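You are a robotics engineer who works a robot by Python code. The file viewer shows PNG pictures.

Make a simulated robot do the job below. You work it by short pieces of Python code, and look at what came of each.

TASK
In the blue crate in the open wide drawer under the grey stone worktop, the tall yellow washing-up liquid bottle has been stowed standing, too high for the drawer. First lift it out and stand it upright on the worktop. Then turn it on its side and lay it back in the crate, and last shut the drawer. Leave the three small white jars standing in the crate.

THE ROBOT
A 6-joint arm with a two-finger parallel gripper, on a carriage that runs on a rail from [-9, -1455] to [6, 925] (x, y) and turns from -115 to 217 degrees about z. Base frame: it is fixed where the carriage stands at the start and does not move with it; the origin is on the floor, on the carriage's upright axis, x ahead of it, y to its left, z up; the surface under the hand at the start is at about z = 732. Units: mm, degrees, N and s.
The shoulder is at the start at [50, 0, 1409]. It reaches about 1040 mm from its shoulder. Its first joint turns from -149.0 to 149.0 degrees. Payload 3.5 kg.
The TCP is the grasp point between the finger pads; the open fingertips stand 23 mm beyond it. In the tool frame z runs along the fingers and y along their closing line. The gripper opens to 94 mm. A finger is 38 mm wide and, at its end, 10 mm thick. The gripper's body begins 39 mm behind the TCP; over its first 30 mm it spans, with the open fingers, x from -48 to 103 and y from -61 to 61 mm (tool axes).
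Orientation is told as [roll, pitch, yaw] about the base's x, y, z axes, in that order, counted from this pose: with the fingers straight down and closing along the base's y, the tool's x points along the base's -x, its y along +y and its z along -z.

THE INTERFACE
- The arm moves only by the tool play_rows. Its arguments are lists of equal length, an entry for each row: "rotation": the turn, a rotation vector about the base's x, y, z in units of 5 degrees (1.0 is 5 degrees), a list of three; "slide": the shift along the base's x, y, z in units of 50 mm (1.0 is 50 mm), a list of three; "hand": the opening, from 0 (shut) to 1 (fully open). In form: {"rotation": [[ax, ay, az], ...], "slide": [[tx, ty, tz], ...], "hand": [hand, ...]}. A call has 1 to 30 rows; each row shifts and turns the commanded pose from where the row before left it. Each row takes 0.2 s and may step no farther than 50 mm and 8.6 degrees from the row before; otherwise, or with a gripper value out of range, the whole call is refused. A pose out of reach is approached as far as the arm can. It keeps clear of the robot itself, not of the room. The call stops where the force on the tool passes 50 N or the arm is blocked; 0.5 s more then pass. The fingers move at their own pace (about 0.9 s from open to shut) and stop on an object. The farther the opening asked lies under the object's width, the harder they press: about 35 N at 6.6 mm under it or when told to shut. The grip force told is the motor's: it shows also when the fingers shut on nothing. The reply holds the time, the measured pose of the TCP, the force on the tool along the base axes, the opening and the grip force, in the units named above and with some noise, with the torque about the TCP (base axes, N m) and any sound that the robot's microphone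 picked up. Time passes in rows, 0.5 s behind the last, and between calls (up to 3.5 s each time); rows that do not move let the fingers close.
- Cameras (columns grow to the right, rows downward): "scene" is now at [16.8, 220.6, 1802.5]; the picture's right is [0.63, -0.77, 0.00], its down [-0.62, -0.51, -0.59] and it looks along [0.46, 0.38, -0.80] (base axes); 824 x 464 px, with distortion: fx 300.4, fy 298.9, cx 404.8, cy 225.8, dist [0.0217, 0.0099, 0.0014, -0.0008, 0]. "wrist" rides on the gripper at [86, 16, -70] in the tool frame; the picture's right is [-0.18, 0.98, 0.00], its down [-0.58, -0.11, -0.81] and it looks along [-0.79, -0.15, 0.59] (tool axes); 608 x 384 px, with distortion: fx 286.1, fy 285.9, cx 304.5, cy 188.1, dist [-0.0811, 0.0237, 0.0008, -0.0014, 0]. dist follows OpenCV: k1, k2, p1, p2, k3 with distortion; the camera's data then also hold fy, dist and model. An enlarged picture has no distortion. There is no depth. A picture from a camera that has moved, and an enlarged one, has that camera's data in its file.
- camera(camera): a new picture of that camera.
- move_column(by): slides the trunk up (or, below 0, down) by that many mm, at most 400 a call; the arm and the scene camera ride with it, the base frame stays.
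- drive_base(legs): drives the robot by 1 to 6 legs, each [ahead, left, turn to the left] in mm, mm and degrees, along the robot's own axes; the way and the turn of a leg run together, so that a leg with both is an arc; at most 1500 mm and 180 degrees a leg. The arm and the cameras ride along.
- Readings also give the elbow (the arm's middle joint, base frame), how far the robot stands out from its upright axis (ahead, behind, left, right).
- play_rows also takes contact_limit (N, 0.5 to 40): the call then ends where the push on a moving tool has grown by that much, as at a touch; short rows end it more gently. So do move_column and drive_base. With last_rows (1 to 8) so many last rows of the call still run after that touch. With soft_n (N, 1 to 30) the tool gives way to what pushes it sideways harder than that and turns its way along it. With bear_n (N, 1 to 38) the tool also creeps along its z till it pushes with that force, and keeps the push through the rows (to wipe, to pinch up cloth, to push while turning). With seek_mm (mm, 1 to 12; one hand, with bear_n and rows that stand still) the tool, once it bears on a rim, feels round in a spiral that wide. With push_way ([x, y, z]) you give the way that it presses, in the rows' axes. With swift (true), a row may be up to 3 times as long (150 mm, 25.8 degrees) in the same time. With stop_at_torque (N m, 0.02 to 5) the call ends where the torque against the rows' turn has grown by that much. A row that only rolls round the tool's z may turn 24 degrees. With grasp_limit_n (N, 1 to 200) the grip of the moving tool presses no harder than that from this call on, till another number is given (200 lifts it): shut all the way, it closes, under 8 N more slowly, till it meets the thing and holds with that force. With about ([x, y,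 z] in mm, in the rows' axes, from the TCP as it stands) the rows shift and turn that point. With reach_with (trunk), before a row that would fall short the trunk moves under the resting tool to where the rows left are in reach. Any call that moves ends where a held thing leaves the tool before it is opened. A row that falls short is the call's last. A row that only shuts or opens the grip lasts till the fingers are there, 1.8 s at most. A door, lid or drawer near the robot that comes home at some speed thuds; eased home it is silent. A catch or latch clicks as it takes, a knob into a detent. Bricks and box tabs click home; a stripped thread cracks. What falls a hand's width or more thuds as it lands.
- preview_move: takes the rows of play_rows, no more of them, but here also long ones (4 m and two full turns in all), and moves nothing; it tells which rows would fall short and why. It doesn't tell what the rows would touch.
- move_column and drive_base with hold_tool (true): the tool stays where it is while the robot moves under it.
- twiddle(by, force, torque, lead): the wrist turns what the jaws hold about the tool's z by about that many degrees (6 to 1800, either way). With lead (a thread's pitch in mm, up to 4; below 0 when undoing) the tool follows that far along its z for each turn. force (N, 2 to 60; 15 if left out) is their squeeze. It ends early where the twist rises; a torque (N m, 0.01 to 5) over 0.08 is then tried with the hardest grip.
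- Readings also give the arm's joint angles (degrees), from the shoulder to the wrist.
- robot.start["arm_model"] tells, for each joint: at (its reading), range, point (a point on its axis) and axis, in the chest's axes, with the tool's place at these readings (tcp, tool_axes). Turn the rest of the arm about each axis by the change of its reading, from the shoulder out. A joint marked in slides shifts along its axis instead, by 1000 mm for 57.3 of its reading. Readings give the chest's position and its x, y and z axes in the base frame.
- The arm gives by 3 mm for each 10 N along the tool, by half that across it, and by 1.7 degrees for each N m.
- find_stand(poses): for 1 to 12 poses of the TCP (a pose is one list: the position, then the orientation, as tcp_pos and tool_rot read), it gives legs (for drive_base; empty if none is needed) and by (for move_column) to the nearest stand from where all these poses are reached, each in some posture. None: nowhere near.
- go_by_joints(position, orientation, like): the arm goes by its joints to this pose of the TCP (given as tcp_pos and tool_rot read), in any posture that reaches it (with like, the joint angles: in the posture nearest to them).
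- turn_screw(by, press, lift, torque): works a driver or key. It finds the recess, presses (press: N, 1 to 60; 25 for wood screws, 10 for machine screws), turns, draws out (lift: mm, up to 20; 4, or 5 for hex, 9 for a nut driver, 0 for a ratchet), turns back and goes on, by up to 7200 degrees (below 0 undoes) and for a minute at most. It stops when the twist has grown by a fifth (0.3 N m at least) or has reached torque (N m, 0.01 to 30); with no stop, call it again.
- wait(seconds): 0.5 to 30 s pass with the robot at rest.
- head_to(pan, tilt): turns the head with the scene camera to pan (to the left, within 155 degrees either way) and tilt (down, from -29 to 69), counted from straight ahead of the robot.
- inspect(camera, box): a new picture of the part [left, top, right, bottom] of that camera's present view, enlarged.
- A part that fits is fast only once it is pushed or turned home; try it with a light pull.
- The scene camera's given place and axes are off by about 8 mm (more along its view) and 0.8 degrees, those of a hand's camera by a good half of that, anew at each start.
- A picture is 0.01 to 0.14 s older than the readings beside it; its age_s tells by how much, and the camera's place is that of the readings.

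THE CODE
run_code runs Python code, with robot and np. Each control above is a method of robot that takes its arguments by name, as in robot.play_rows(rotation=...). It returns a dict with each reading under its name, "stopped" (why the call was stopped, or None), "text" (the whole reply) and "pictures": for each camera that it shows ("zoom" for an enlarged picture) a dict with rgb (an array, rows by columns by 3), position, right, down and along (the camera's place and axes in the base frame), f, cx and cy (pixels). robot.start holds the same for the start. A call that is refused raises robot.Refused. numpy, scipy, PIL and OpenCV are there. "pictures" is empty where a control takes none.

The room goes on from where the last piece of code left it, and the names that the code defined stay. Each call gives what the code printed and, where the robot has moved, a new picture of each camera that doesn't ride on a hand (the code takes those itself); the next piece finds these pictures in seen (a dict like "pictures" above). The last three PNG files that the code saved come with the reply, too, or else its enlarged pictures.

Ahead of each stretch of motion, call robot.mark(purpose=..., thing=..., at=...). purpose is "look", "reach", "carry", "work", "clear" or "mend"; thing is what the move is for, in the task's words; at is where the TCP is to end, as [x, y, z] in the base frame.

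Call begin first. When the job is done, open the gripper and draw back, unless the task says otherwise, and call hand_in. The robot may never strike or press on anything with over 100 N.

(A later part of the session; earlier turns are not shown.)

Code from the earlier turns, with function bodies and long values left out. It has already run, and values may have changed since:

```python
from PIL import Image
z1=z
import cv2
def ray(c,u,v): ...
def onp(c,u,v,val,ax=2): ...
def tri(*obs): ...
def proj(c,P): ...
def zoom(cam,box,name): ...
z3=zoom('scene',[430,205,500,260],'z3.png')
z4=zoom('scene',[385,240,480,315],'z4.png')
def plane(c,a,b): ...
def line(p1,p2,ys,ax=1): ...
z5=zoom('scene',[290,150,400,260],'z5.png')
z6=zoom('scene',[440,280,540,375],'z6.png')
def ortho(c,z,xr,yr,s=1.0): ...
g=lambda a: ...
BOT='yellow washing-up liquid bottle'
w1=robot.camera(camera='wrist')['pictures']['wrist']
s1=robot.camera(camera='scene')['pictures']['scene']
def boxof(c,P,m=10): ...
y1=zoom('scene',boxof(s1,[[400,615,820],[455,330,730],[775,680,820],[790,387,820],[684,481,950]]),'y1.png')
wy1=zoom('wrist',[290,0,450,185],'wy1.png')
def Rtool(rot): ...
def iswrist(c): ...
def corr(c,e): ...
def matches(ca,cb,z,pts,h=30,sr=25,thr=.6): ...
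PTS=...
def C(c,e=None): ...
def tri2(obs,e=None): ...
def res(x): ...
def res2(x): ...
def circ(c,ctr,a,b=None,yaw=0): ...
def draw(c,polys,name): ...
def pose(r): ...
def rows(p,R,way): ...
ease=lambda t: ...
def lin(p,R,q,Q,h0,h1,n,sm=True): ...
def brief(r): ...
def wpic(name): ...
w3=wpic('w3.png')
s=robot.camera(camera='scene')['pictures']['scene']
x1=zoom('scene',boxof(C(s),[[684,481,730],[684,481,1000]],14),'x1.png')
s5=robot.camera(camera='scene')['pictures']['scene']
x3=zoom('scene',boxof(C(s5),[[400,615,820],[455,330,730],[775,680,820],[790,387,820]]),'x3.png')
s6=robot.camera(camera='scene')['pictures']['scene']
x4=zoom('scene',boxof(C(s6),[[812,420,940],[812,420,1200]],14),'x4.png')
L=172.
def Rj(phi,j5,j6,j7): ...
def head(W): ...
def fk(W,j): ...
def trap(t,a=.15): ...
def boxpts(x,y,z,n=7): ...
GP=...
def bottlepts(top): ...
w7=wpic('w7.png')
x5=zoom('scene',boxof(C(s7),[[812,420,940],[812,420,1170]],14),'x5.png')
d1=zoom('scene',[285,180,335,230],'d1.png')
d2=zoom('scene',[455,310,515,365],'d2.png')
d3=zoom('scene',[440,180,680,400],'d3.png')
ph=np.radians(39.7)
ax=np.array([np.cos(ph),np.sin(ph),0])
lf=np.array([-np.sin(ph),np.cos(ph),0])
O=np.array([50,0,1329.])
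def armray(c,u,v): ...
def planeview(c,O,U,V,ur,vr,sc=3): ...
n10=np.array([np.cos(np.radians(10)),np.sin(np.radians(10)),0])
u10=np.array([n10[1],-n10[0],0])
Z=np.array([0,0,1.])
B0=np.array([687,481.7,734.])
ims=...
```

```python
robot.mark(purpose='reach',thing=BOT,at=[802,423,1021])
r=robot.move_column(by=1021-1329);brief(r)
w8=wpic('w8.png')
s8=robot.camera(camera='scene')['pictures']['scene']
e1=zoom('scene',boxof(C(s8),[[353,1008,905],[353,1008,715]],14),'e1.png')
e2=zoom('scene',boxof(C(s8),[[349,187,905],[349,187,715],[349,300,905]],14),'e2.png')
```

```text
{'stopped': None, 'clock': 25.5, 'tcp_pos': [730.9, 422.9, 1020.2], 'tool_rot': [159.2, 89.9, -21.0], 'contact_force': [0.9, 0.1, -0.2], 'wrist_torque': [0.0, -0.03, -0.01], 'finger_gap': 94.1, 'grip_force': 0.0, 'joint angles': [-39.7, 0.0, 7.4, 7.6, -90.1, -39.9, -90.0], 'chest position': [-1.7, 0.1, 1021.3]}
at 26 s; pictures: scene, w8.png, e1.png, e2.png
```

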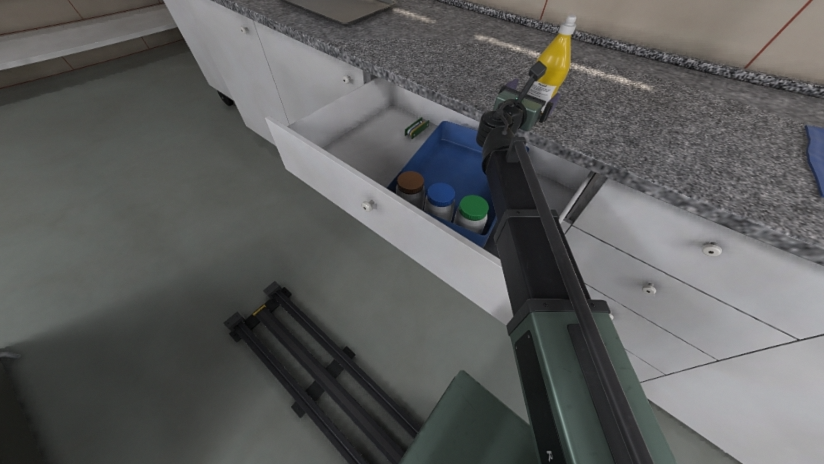

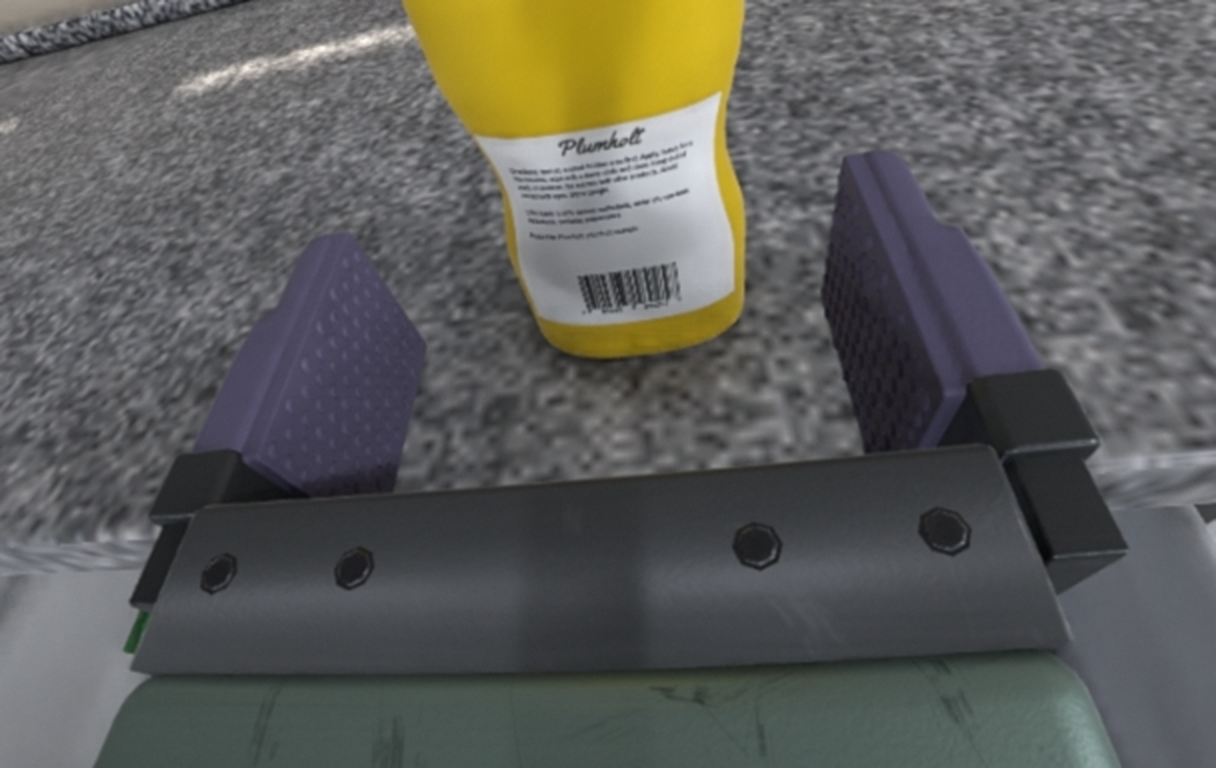

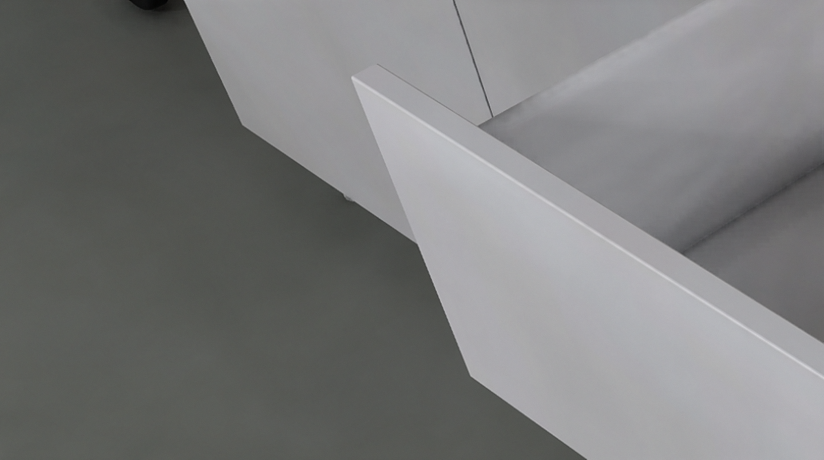

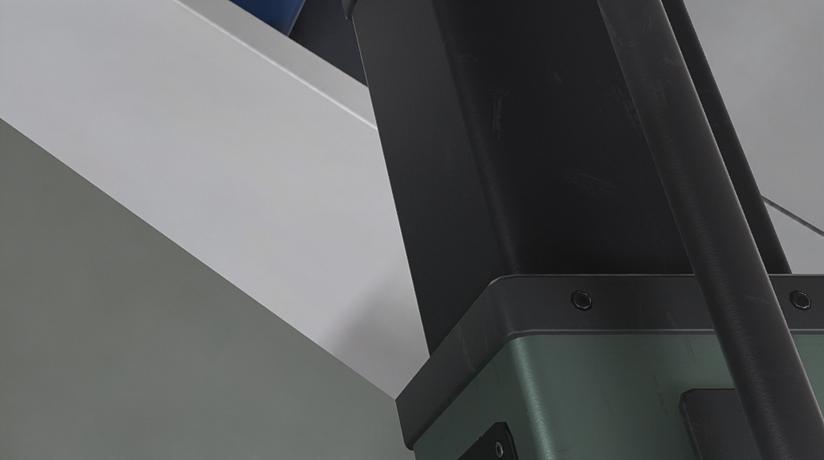

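```python
print([c['position'].tolist() for c in (z5,s1,s,s5,s6,d1,e1)])
for n,o in {'L top':[(z5,230,236),(d1,278,113),(e1,352,77)],'L top in':[(z5,242,226),(d1,307,92),(e1,378,64)],'L bot':[(z5,278,354),(d1,395,404),(e1,471,376)]}.items():
    p_,rr=tri2(o);print(n,p_,np.abs(rr).max().round(1))
print('outer top edge');line(plane(C(e2),(177,0),(377,130)),plane(C(z6),(0,30),(402,334)),[200,300,400])
print('inner top edge');line(plane(C(e2),(231,0),(366,85)),plane(C(z6),(5,0),(413,316)),[200,300,400])
f1=zoom('scene',boxof(C(s8),[[812,422,940],[812,422,1170]],14),'f1.png')
f2=zoom('scene',[355,110,515,255],'f2.png')
wb=robot.inspect(camera='wrist',box=[190,0,400,195])['pictures']['zoom']
B1=np.array([814,423,940.]);X=np.array([1.,0,0]);U=np.array([0,-1.,0])
Image.fromarray(np.hstack([planeview(wb,B1,U,Z,(-65,65),(-30,240)),planeview(wb,B1-22*X,U,Z,(-65,65),(-30,240)),planeview(f1,B1,U,Z,(-65,65),(-30,240))])).save('pv.png')
```

```text
[[16.8, 220.6, 1802.5], [16.8, 220.6, 1587.5], [16.7, 220.5, 1518.8], [17.1, 220.8, 1754.3], [16.3, 220.4, 1723.5], [16.8, 220.6, 1722.6], [16.9, 220.6, 1414.4]]
L top [ 358.2 1019.6  901.7] 0.6
L top in [ 374.1 1022.1  899.8] 0.8
L bot [ 359.3 1022.4  705.8] 0.5
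outer top edge
[351.7 200.  896.8]
[349.5 300.  903.3]
[347.4 400.  909.8]
inner top edge
[361.2 200.  906.7]
[364.6 300.  903.9]
[368.  400.  901.2]
at 26 s; pictures: f1.png, f2.png, pv.png
```

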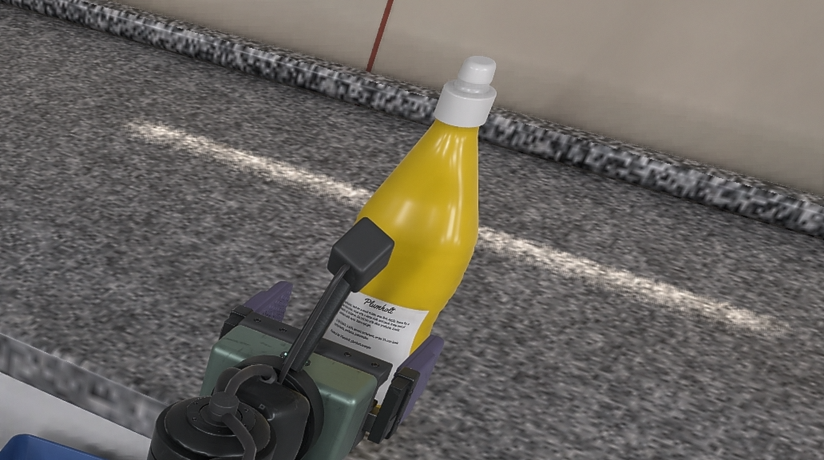

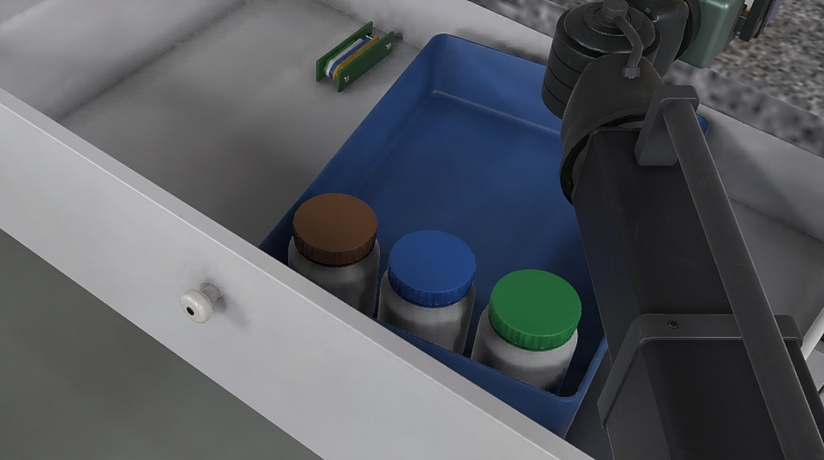

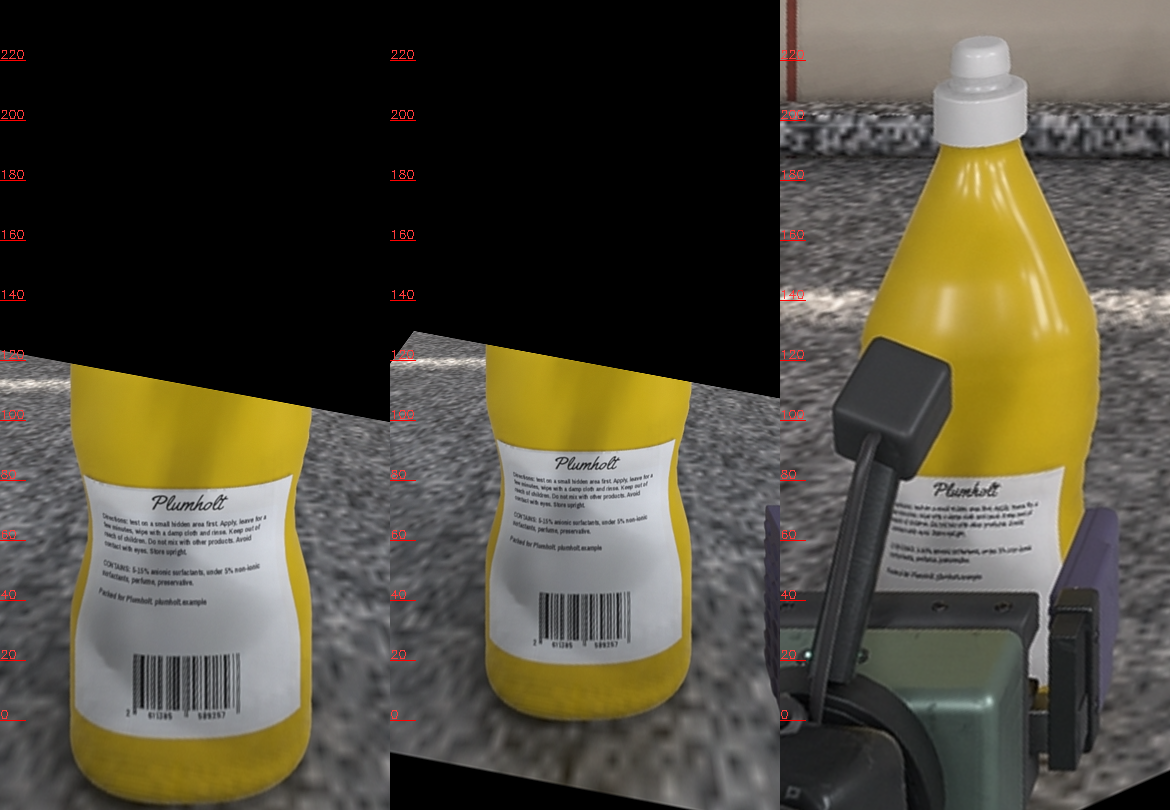

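```python
print('cap',tri2([(f1,480,63),(w7,664/2-.25,423/2-.25),(x4,453,127)]))
def pvray(c,O,u,v):return (c,*proj(C(c),O+u*U+v*Z)[0])
for n,(a,b),o in [('barcode TR',(239,655),(x4,373,372)),('barcode TL',(134,654),(x4,333,355)),('label TR',(293,474),(x4,423,329)),('label BR',(300,707),(x4,394,405)),('label TL',(84,475),(x4,335,288))]:
    p_,rr=tri2([pvray(wb,B1,a/3-65,240-b/3),o]);print(n,p_,np.abs(rr).max().round(1))
print('FL',tri2(PTS['FL']+[(f2,433,93),(x3,385,70),(x1,226,176),(w3,962/2,176/2)])[0],'FR',tri2([(z3,630,236),(w1,618/2,262/2),(w3,494/2,247/2),(x3,589,153)])[0])
print('rim NR',tri2([(z4,583,371),(y1,493,385),(f2,573,400)])[0],'rim FL',tri2([(z1,358,60),(y1,385,34),(f2,440,35),(w1,1052/2,227/2),(w3,1022/2,260/2)])[0])
for n,a,b,c in [('brown',(261,101),(293,224),(335,222)),('blue',(395,165),(376,262),(432,261)),('green',(536,233),(463,300),(535,302))]:print(n,tri2([(z4,*a),(y1,*b),(f2,*c)])[0])
print('knob',tri2([(z4,61,246),(y1,170,308),(x3,184,311),(f2,190,311)])[0])
def topv(c,z,xr=(330,880),yr=(280,760),sc=1.25):
    im=np.ascontiguousarray(ortho(C(c),z,xr,yr,1/sc))
    for x in range(350,xr[1],50):
        for y in range(300,yr[1],50):
            cv2.circle(im,(int((yr[1]-y)*sc),int((xr[1]-x)*sc)),2 if x%100==0 and y%100==0 else 1,(255,255,0),-1)
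        cv2.putText(im,str(x),(0,int((xr[1]-x)*sc)),0,.4,(255,60,60))
    for y in range(300,yr[1],100):cv2.putText(im,str(y),(int((yr[1]-y)*sc)-12,12),0,.4,(255,60,60))
    return im
Image.fromarray(np.clip(np.hstack([topv(x3,736),topv(x3,812)]).astype(float)*1.5,0,255).astype(np.uint8)).save('tv.png')
```

```text
cap (array([ 812.6,  422.1, 1163.8]), array([-0.5,  1.1, -0.9,  0.2, -2.2, -0. ,  0.4,  1.1,  0.9]))
barcode TR [796.4 408.2 979.5] 0.7
barcode TL [862.5 455.  916.2] 0.2
label TR [ 804.2  390.8 1026.5] 0.6
label BR [806.2 389.  953. ] 0.2
label TL [ 791.8  451.  1034.1] 1.0
FL [793.2 685.  741.8] FR [842.5 408.  742.9]
rim NR [464.1 335.5 812.7] rim FL [790.2 686.6 816.6]
brown [469.5 574.3 849.8]
blue [486.  486.6 847.7]
green [501.4 398.6 848. ]
knob [325.9 605.1 841.5]
at 26 s; pictures: tv.png
```

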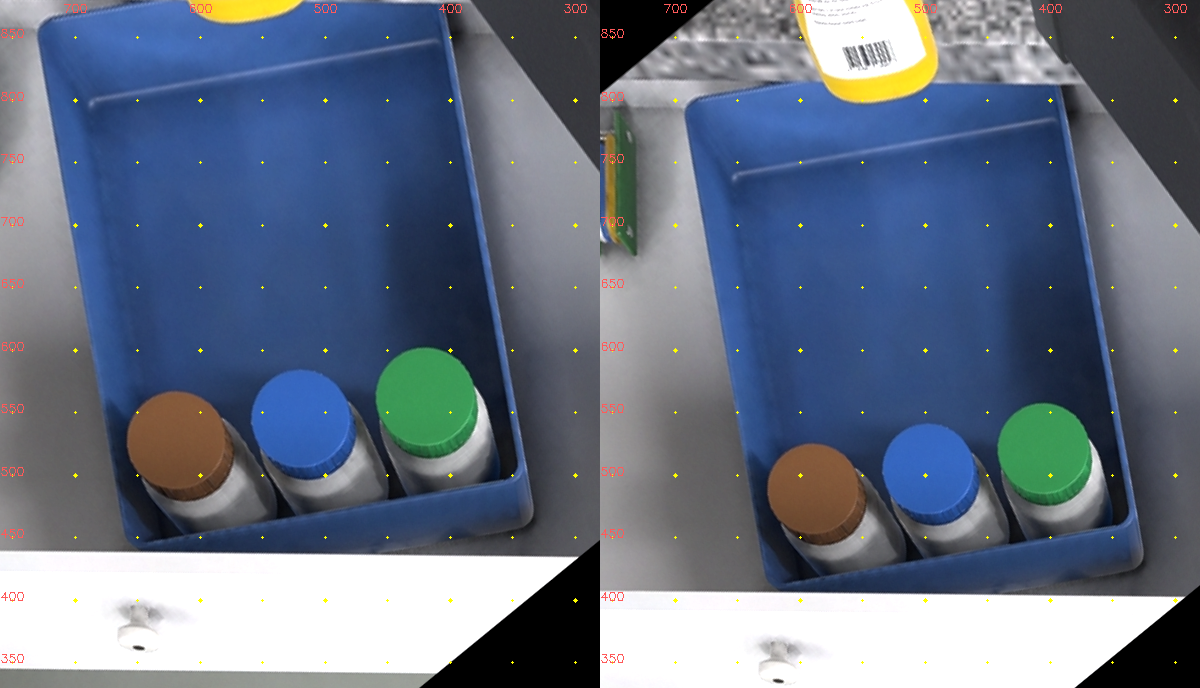

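```python
RH=np.array([[0,0,1.],[0,-1,0],[1,0,0]])
p,R=pose(r);print(np.round(R,3).tolist())
rw=rows(p,R,lin(p,R,[801.8,424,p[2]],R,1,1,6))
print(robot.preview_move(**rw)['text'])
robot.mark(purpose='reach',thing=BOT,at=[802,424,1020])
r=robot.play_rows(**rw);brief(r)
w9=wpic('w9.png')
wb2=robot.inspect(camera='wrist',box=[150,0,450,260])['pictures']['zoom']
f3=zoom('scene',boxof(C(s8),[[812,422,940],[812,422,1170]],14),'f3.png')
Image.fromarray(np.hstack([planeview(wb2,B1,U,Z,(-65,65),(-30,180)),planeview(wb2,B1-22*X,U,Z,(-65,65),(-30,180)),planeview(wb,B1-22*X,U,Z,(-65,65),(-30,180))])).save('pv.png')
```

```text
[[-0.002, -0.003, 1.0], [0.001, -1.0, -0.003], [1.0, 0.001, 0.002]]
every row is in reach
{'stopped': None, 'clock': 27.1, 'tcp_pos': [801.6, 422.9, 1019.8], 'tool_rot': [43.6, 90.0, -136.5], 'contact_force': [0.5, -1.3, 0.3], 'wrist_torque': [0.02, 0.01, 0.0], 'finger_gap': 94.1, 'grip_force': 0.1, 'joint angles': [-36.2, 0.0, 9.0, 9.3, -90.0, -36.4, -90.0], 'chest position': [-1.7, 0.1, 1021.6]}
at 27 s; pictures: scene, w9.png, f3.png, pv.png
```

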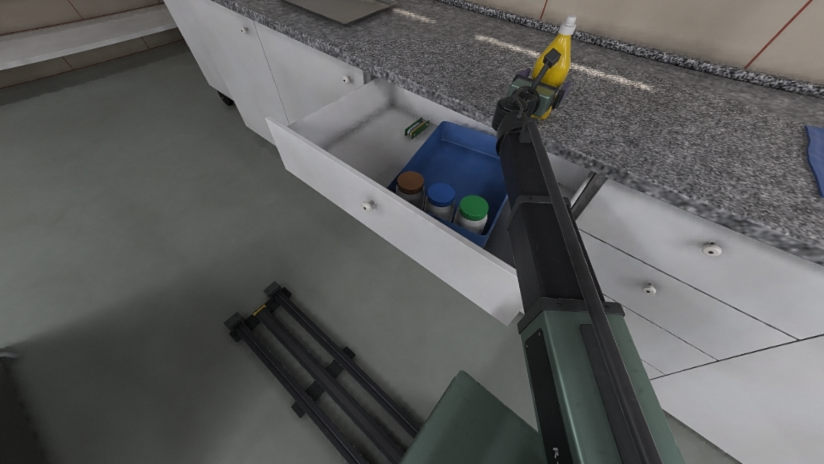

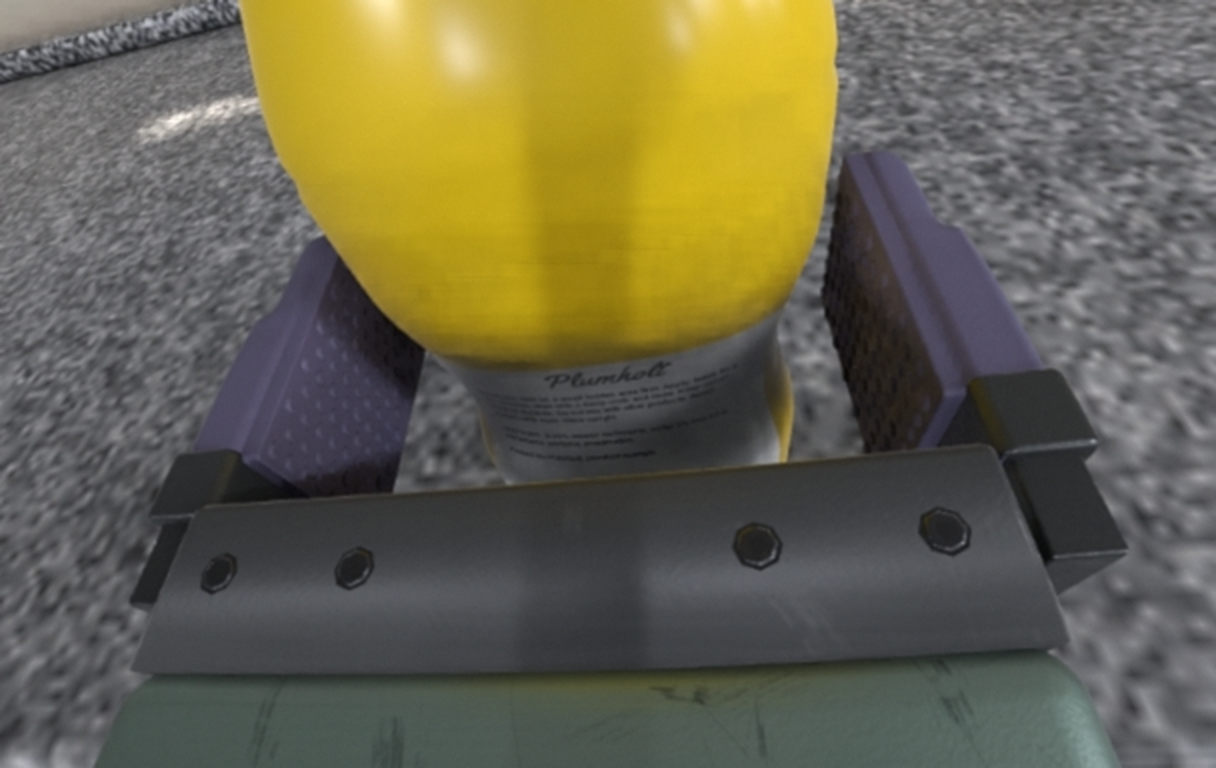

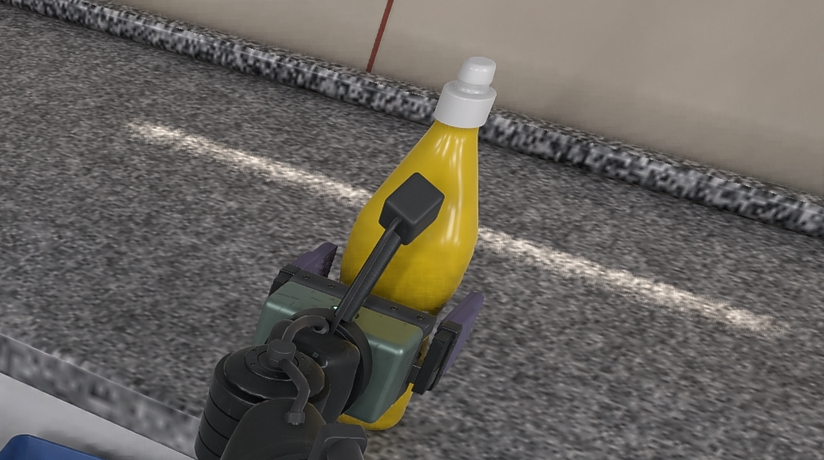

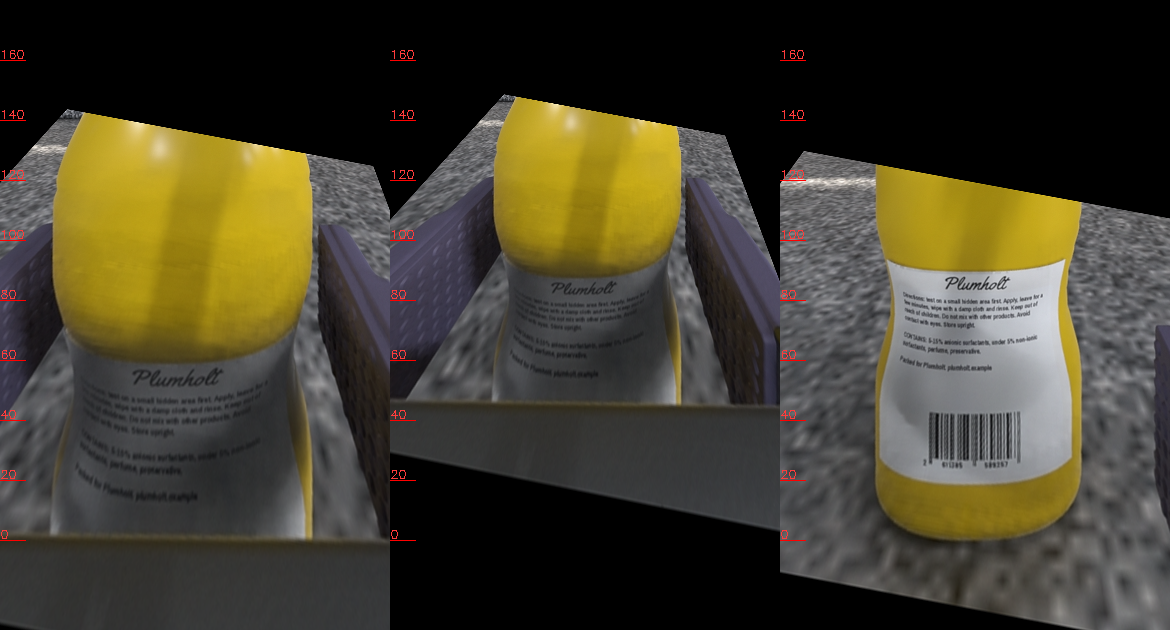

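```python
r=robot.play_rows(rotation=[[0,0,0]],slide=[[0,0,0]],hand=[0]);brief(r)
w10=wpic('w10.png')
f4=zoom('scene',boxof(C(s8),[[812,422,940],[812,422,1170]],14),'f4.png')
# plan the turn (nothing moves)
p,R=pose(r)
BT=(bottlepts(np.array([814,423.5,1164]))-p)@R
def turnway(p,R,Wend,N=22):
    W0=p-L*R[:,2];W1=np.array([*Wend,W0[2]]);j0=np.array(r['joint angles'][4:]);j1=np.array([0,-90,head(W1)+180-279.5])
    return [(*fk(W0+(W1-W0)*trap(i/N,.2),j0+(j1-j0)*trap(i/N,.2)),0) for i in range(1,N+1)]
def boxd(P,lo,hi):return np.linalg.norm(np.maximum(0,np.maximum(np.array(lo)-P,P-np.array(hi))),axis=1).min()
for lift in (50,70,90,110):
    way=turnway(p+[0,0,lift],R,(621,544.5))
    print(lift,[int(boxd(np.vstack([BT,GP])@Q.T+q,(725,-999,0),(2000,2000,941))) for q,Q,h in way],'lowest',min((BT@Q.T+q)[:,2].min() for q,Q,h in way).round())
```

```text
{'stopped': None, 'clock': 28.2, 'tcp_pos': [801.5, 422.5, 1019.8], 'tool_rot': [-80.1, 89.9, 99.6], 'contact_force': [0.7, -0.8, 0.8], 'wrist_torque': [0.01, 0.01, 0.01], 'finger_gap': 76.1, 'grip_force': 35.3, 'joint angles': [-36.2, 0.0, 9.0, 9.2, -90.0, -36.4, -90.0], 'chest position': [-1.7, 0.1, 1021.6]}
50 [47, 42, 34, 23, 10, 0, 0, 0, 0, 0, 0, 0, 0, 0, 0, 0, 0, 5, 12, 19, 24, 26] lowest 857.0
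70 [67, 62, 54, 43, 30, 16, 3, 0, 0, 0, 0, 0, 0, 0, 0, 0, 0, 5, 20, 28, 30, 31] lowest 877.0
90 [87, 82, 74, 63, 50, 36, 23, 11, 0, 0, 0, 0, 0, 0, 0, 0, 0, 5, 20, 31, 38, 40] lowest 897.0
110 [107, 102, 94, 83, 70, 56, 43, 31, 20, 10, 1, 0, 0, 0, 4, 10, 12, 10, 20, 31, 38, 40] lowest 917.0
at 28 s; pictures: scene, w10.png, f4.png
```

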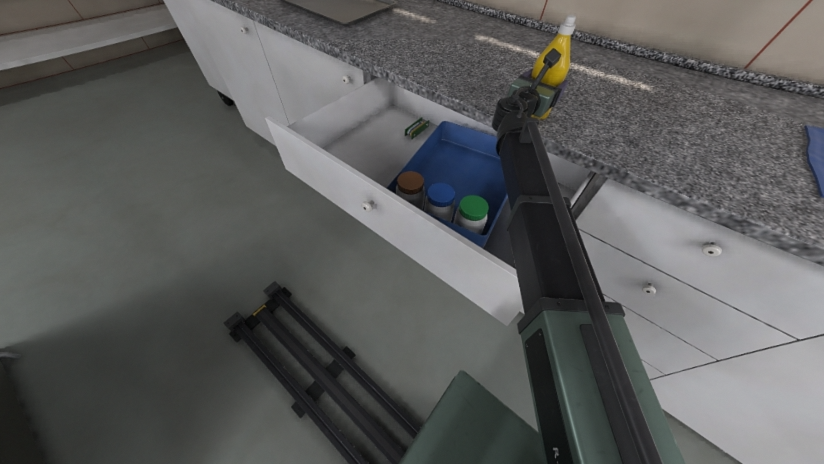

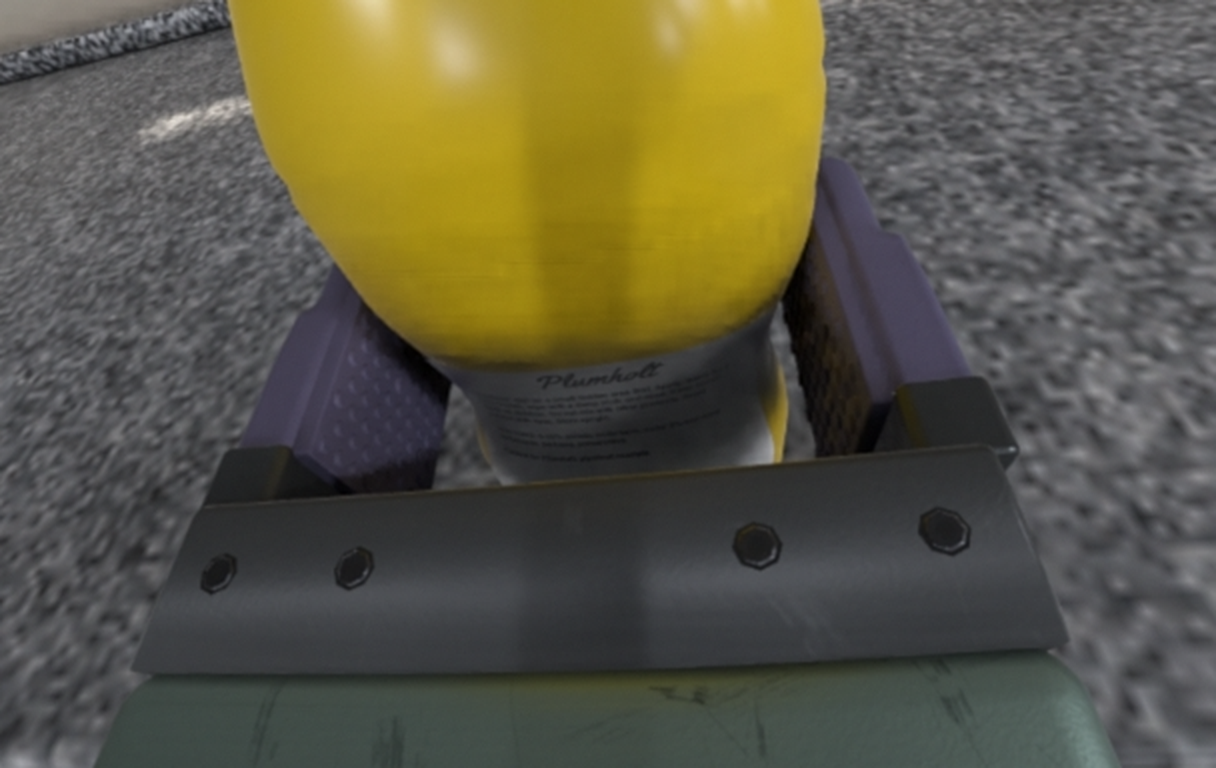

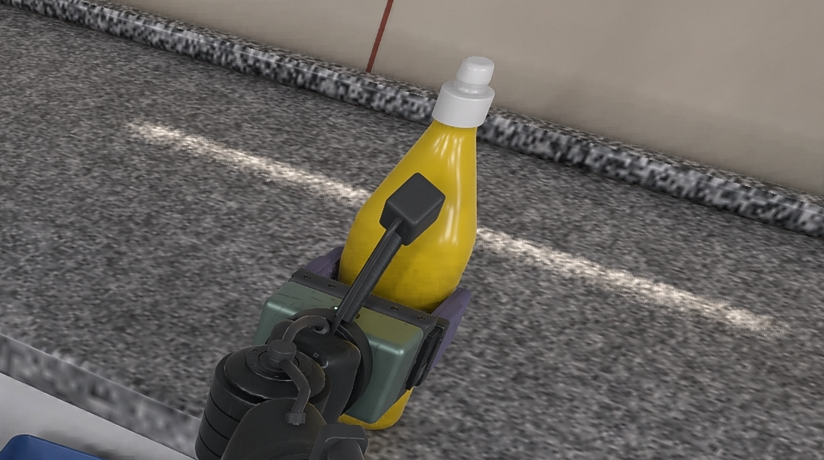

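```python
robot.mark(purpose='carry',thing=BOT,at=[621,544.5,773])
r=robot.move_column(by=160);brief(r)
w11=robot.camera(camera='wrist')['pictures']['wrist']
def labshift(a,b):
    m=cv2.matchTemplate(g(b['rgb'])[165:240,240:370],g(a['rgb'])[178:225,260:350],cv2.TM_CCOEFF_NORMED);_,mx,_,loc=cv2.minMaxLoc(m);return round(mx,2),loc[0]-20,loc[1]-13
ls=labshift(w10,w11);print(ls)
assert r['stopped'] is None and r['finger_gap']>74 and abs(ls[2])<6
p,R=pose(r);way=turnway(p,R,(621,544.5),22);rw=rows(p,R,way)
print([int(boxd(np.vstack([BT,GP])@Q.T+q,(725,-999,0),(2000,2000,941))) for q,Q,h in way],max(np.linalg.norm(a)*5 for a in rw['rotation']))
t=robot.preview_move(**rw)['text'];print(t);assert 'every row' in t
r=robot.play_rows(**rw);brief(r)
w12=wpic('w12.png');print(labshift(w10,w12))
s12=robot.camera(camera='scene')['pictures']['scene']
g1=zoom('scene',boxof(C(s12),[[400,615,820],[455,330,730],[775,680,820],[790,387,820],[620,545,1100]]),'g1.png')
```

```text
{'stopped': None, 'clock': 30.5, 'tcp_pos': [802.8, 423.2, 1180.8], 'tool_rot': [-147.0, 89.9, 32.9], 'contact_force': [-0.8, 0.4, -2.4], 'wrist_torque': [0.03, 0.03, -0.02], 'finger_gap': 76.1, 'grip_force': 34.4, 'joint angles': [-36.1, 0.0, 9.0, 9.2, -90.2, -36.4, -89.8], 'chest position': [0.5, 1.1, 1181.0]}
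(0.85, 0, -1)
[158, 153, 145, 134, 121, 107, 94, 82, 71, 61, 52, 45, 41, 40, 43, 49, 55, 57, 56, 57, 59, 60] 7.075634809148342
every row is in reach
{'stopped': None, 'clock': 35.2, 'tcp_pos': [620.9, 545.3, 1009.7], 'tool_rot': [-0.1, -0.1, 99.4], 'contact_force': [0.1, 0.4, -1.9], 'wrist_torque': [0.02, -0.03, 0.0], 'finger_gap': 76.1, 'grip_force': 35.0, 'joint angles': [-43.7, 0.0, 11.0, 11.2, 0.1, -89.8, -55.8], 'chest position': [0.2, 1.0, 1183.6]}
(-0.38, 20, 15)
at 35 s; pictures: scene, w12.png, g1.png
```

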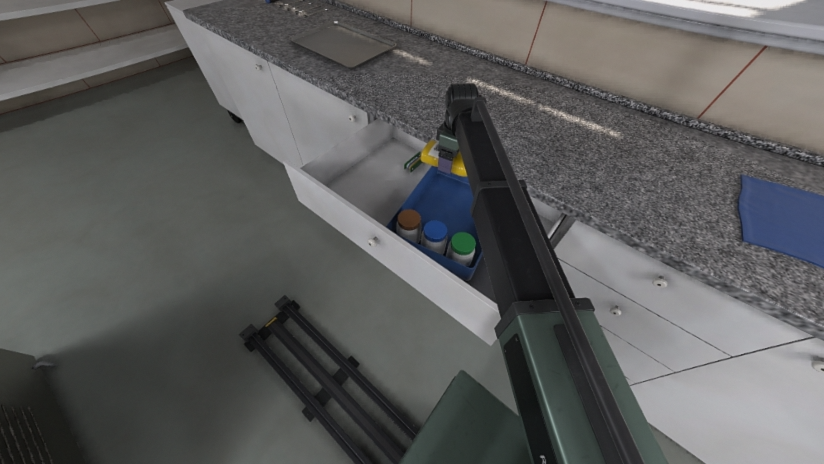

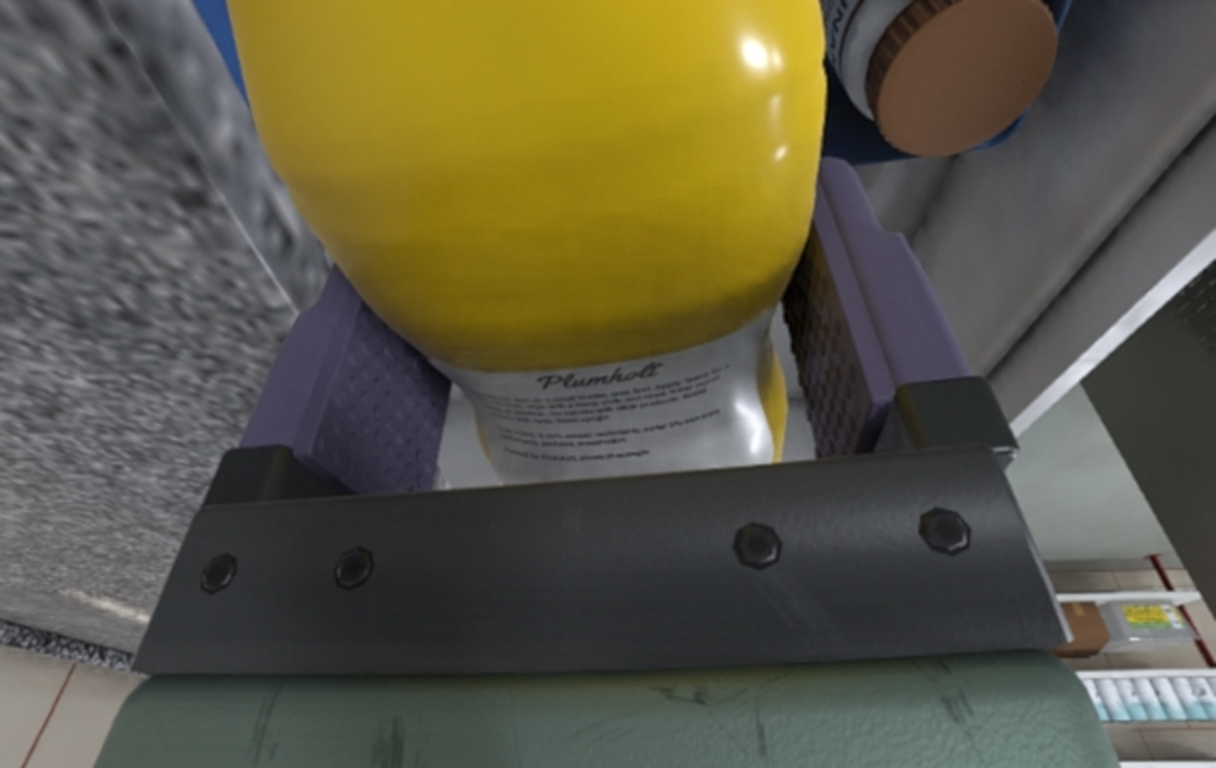

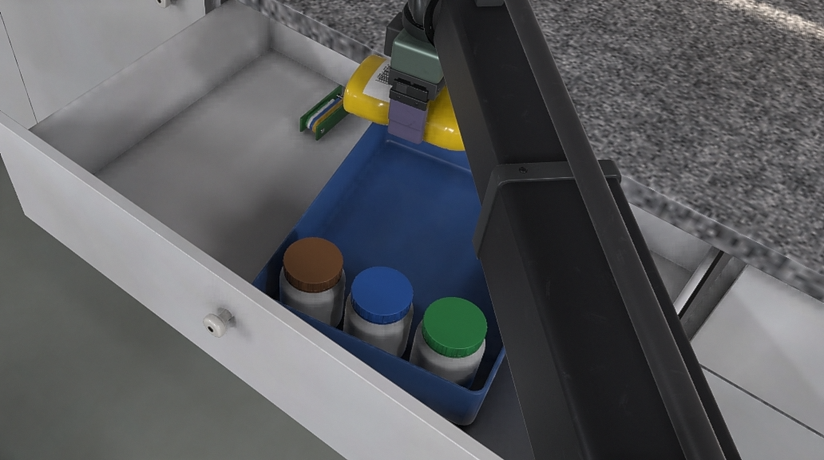

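```python
bj=onp(C(w12),968/2,70/2,849);print('brown jar from wrist',bj)
assert np.hypot(bj[0]-469.5,bj[1]-574.3)<12
r=robot.move_column(by=800-1010.5);brief(r)
w13=wpic('w13.png')
s13=robot.camera(camera='scene')['pictures']['scene']
g2=zoom('scene',[370,110,540,260],'g2.png')
```

```text
brown jar from wrist [474.9 569.7 849. ]
{'stopped': None, 'clock': 37.9, 'tcp_pos': [620.3, 545.3, 798.9], 'tool_rot': [-0.1, -0.1, 99.4], 'contact_force': [0.2, 0.1, -3.1], 'wrist_torque': [0.06, 0.01, -0.01], 'finger_gap': 76.1, 'grip_force': 35.4, 'joint angles': [-43.7, 0.0, 11.0, 11.2, 0.0, -89.8, -55.8], 'chest position': [0.3, -0.9, 970.6]}
at 38 s; pictures: scene, w13.png, g2.png
```

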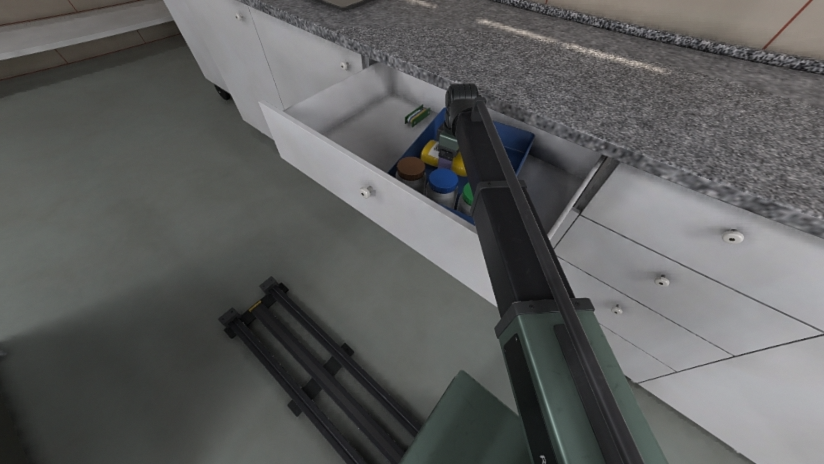

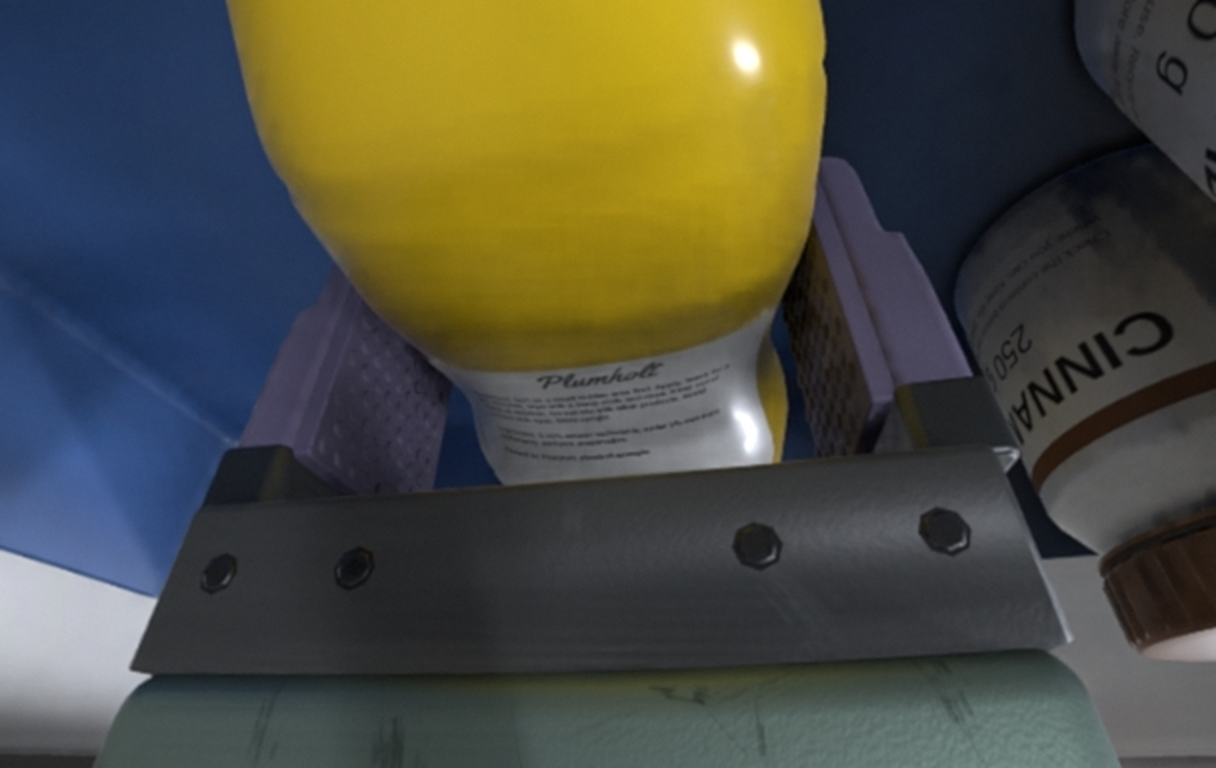

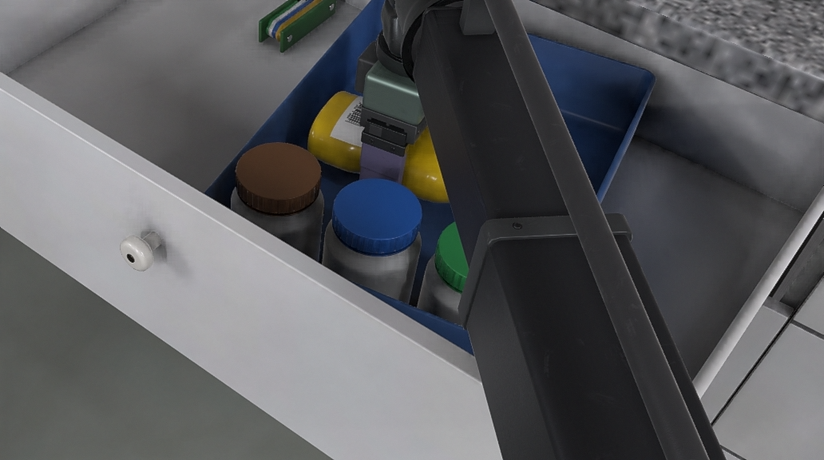

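```python
print('inner top edge');line(plane(C(g2),(0,72),(472,354)),plane(C(z4),(0,63),(527,459)),[350,450,550])
print('outer top edge');line(plane(C(g2),(0,89),(478,384)),plane(C(z4),(0,93),(478,459)),[350,450,550])
print('wrist+scene inner');line(plane(C(g2),(0,72),(472,354)),plane(C(w12),(1010/2,425/2),(608,230/2)),[650,750,850])
ph=np.radians(43.7);ax=np.array([np.cos(ph),np.sin(ph),0]);lf=np.array([-np.sin(ph),np.cos(ph),0]);O=np.array([50,0,g2['position'][2]-393.3]);print(O)
for n,c,u,v in [('collar TL',g2,484,223),('TR',g2,625,215),('screw',g2,517,226),('collar BL',g2,458,309),('collar BL2',g2,463,329),('mid BL',g2,485,400)]:
    o,d=armray(c,u,v);print(n,[(h,(o+d*(h-o[2])/d[2])[:2].round().tolist()) for h in ((-30,-35,-40,-45) if 'BL' in n else (30,35,40,45))])
g3=zoom('scene',[460,170,540,240],'g3.png')
print('knob',tri2([(z4,61,246),(y1,170,308),(x3,184,311),(f2,190,311),(g2,130,258)])[0])
```

```text
inner top edge
[366.3 350.  901.9]
[366.8 450.  902.4]
[367.3 550.  903. ]
outer top edge
[352.5 350.  897.3]
[353.  450.  898.6]
[353.5 550.  900. ]
wrist+scene inner
[370.2 650.  900.3]
[371.  750.  900.3]
[371.9 850.  900.4]
[ 50.    0.  971.1]
collar TL [(30, [479.0, 36.0]), (35, [474.0, 38.0]), (40, [469.0, 41.0]), (45, [464.0, 43.0])]
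TR [(30, [480.0, -44.0]), (35, [475.0, -40.0]), (40, [470.0, -37.0]), (45, [465.0, -34.0])]
screw [(30, [476.0, 19.0]), (35, [471.0, 21.0]), (40, [466.0, 23.0]), (45, [461.0, 26.0])]
collar BL [(-30, [468.0, 42.0]), (-35, [472.0, 40.0]), (-40, [476.0, 38.0]), (-45, [480.0, 37.0])]
collar BL2 [(-30, [453.0, 42.0]), (-35, [457.0, 40.0]), (-40, [461.0, 39.0]), (-45, [464.0, 37.0])]
mid BL [(-30, [402.0, 41.0]), (-35, [406.0, 39.0]), (-40, [409.0, 37.0]), (-45, [412.0, 35.0])]
knob [325.8 605.  841.6]
at 38 s; pictures: g3.png
```

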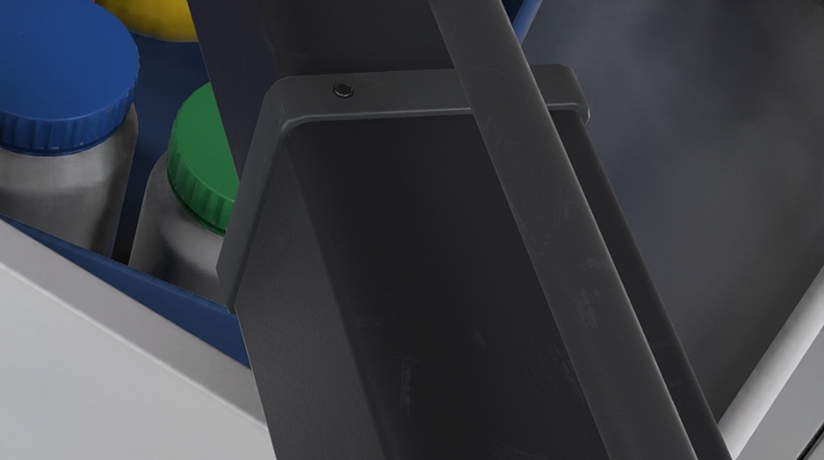

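```python
r=robot.move_column(by=-27,contact_limit=2.5);brief(r);print([l for l in r['text'].split('\n') if 'sound' in l or 'stopped' in l])
w14=wpic('w14.png')
g4=zoom('scene',[370,110,540,260],'g4.png')
g5=zoom('scene',[460,170,540,240],'g5.png')
```

```text
{'stopped': 'the force on the tool changed by as much as was asked; the commanded pose is now the measured one', 'clock': 40.4, 'tcp_pos': [618.9, 545.6, 774.4], 'tool_rot': [-0.1, -0.1, 99.4], 'contact_force': [0.1, 0.5, -2.1], 'wrist_torque': [0.01, 0.01, 0.04], 'finger_gap': 76.1, 'grip_force': 35.1, 'joint angles': [-43.7, 0.0, 11.0, 11.2, 0.0, -89.8, -55.8], 'chest position': [0.0, 0.7, 946.6]}
['stopped: the force on the tool changed by as much as was asked; the commanded pose is now the measured one']
at 40 s; pictures: scene, w14.png, g4.png, g5.png
```

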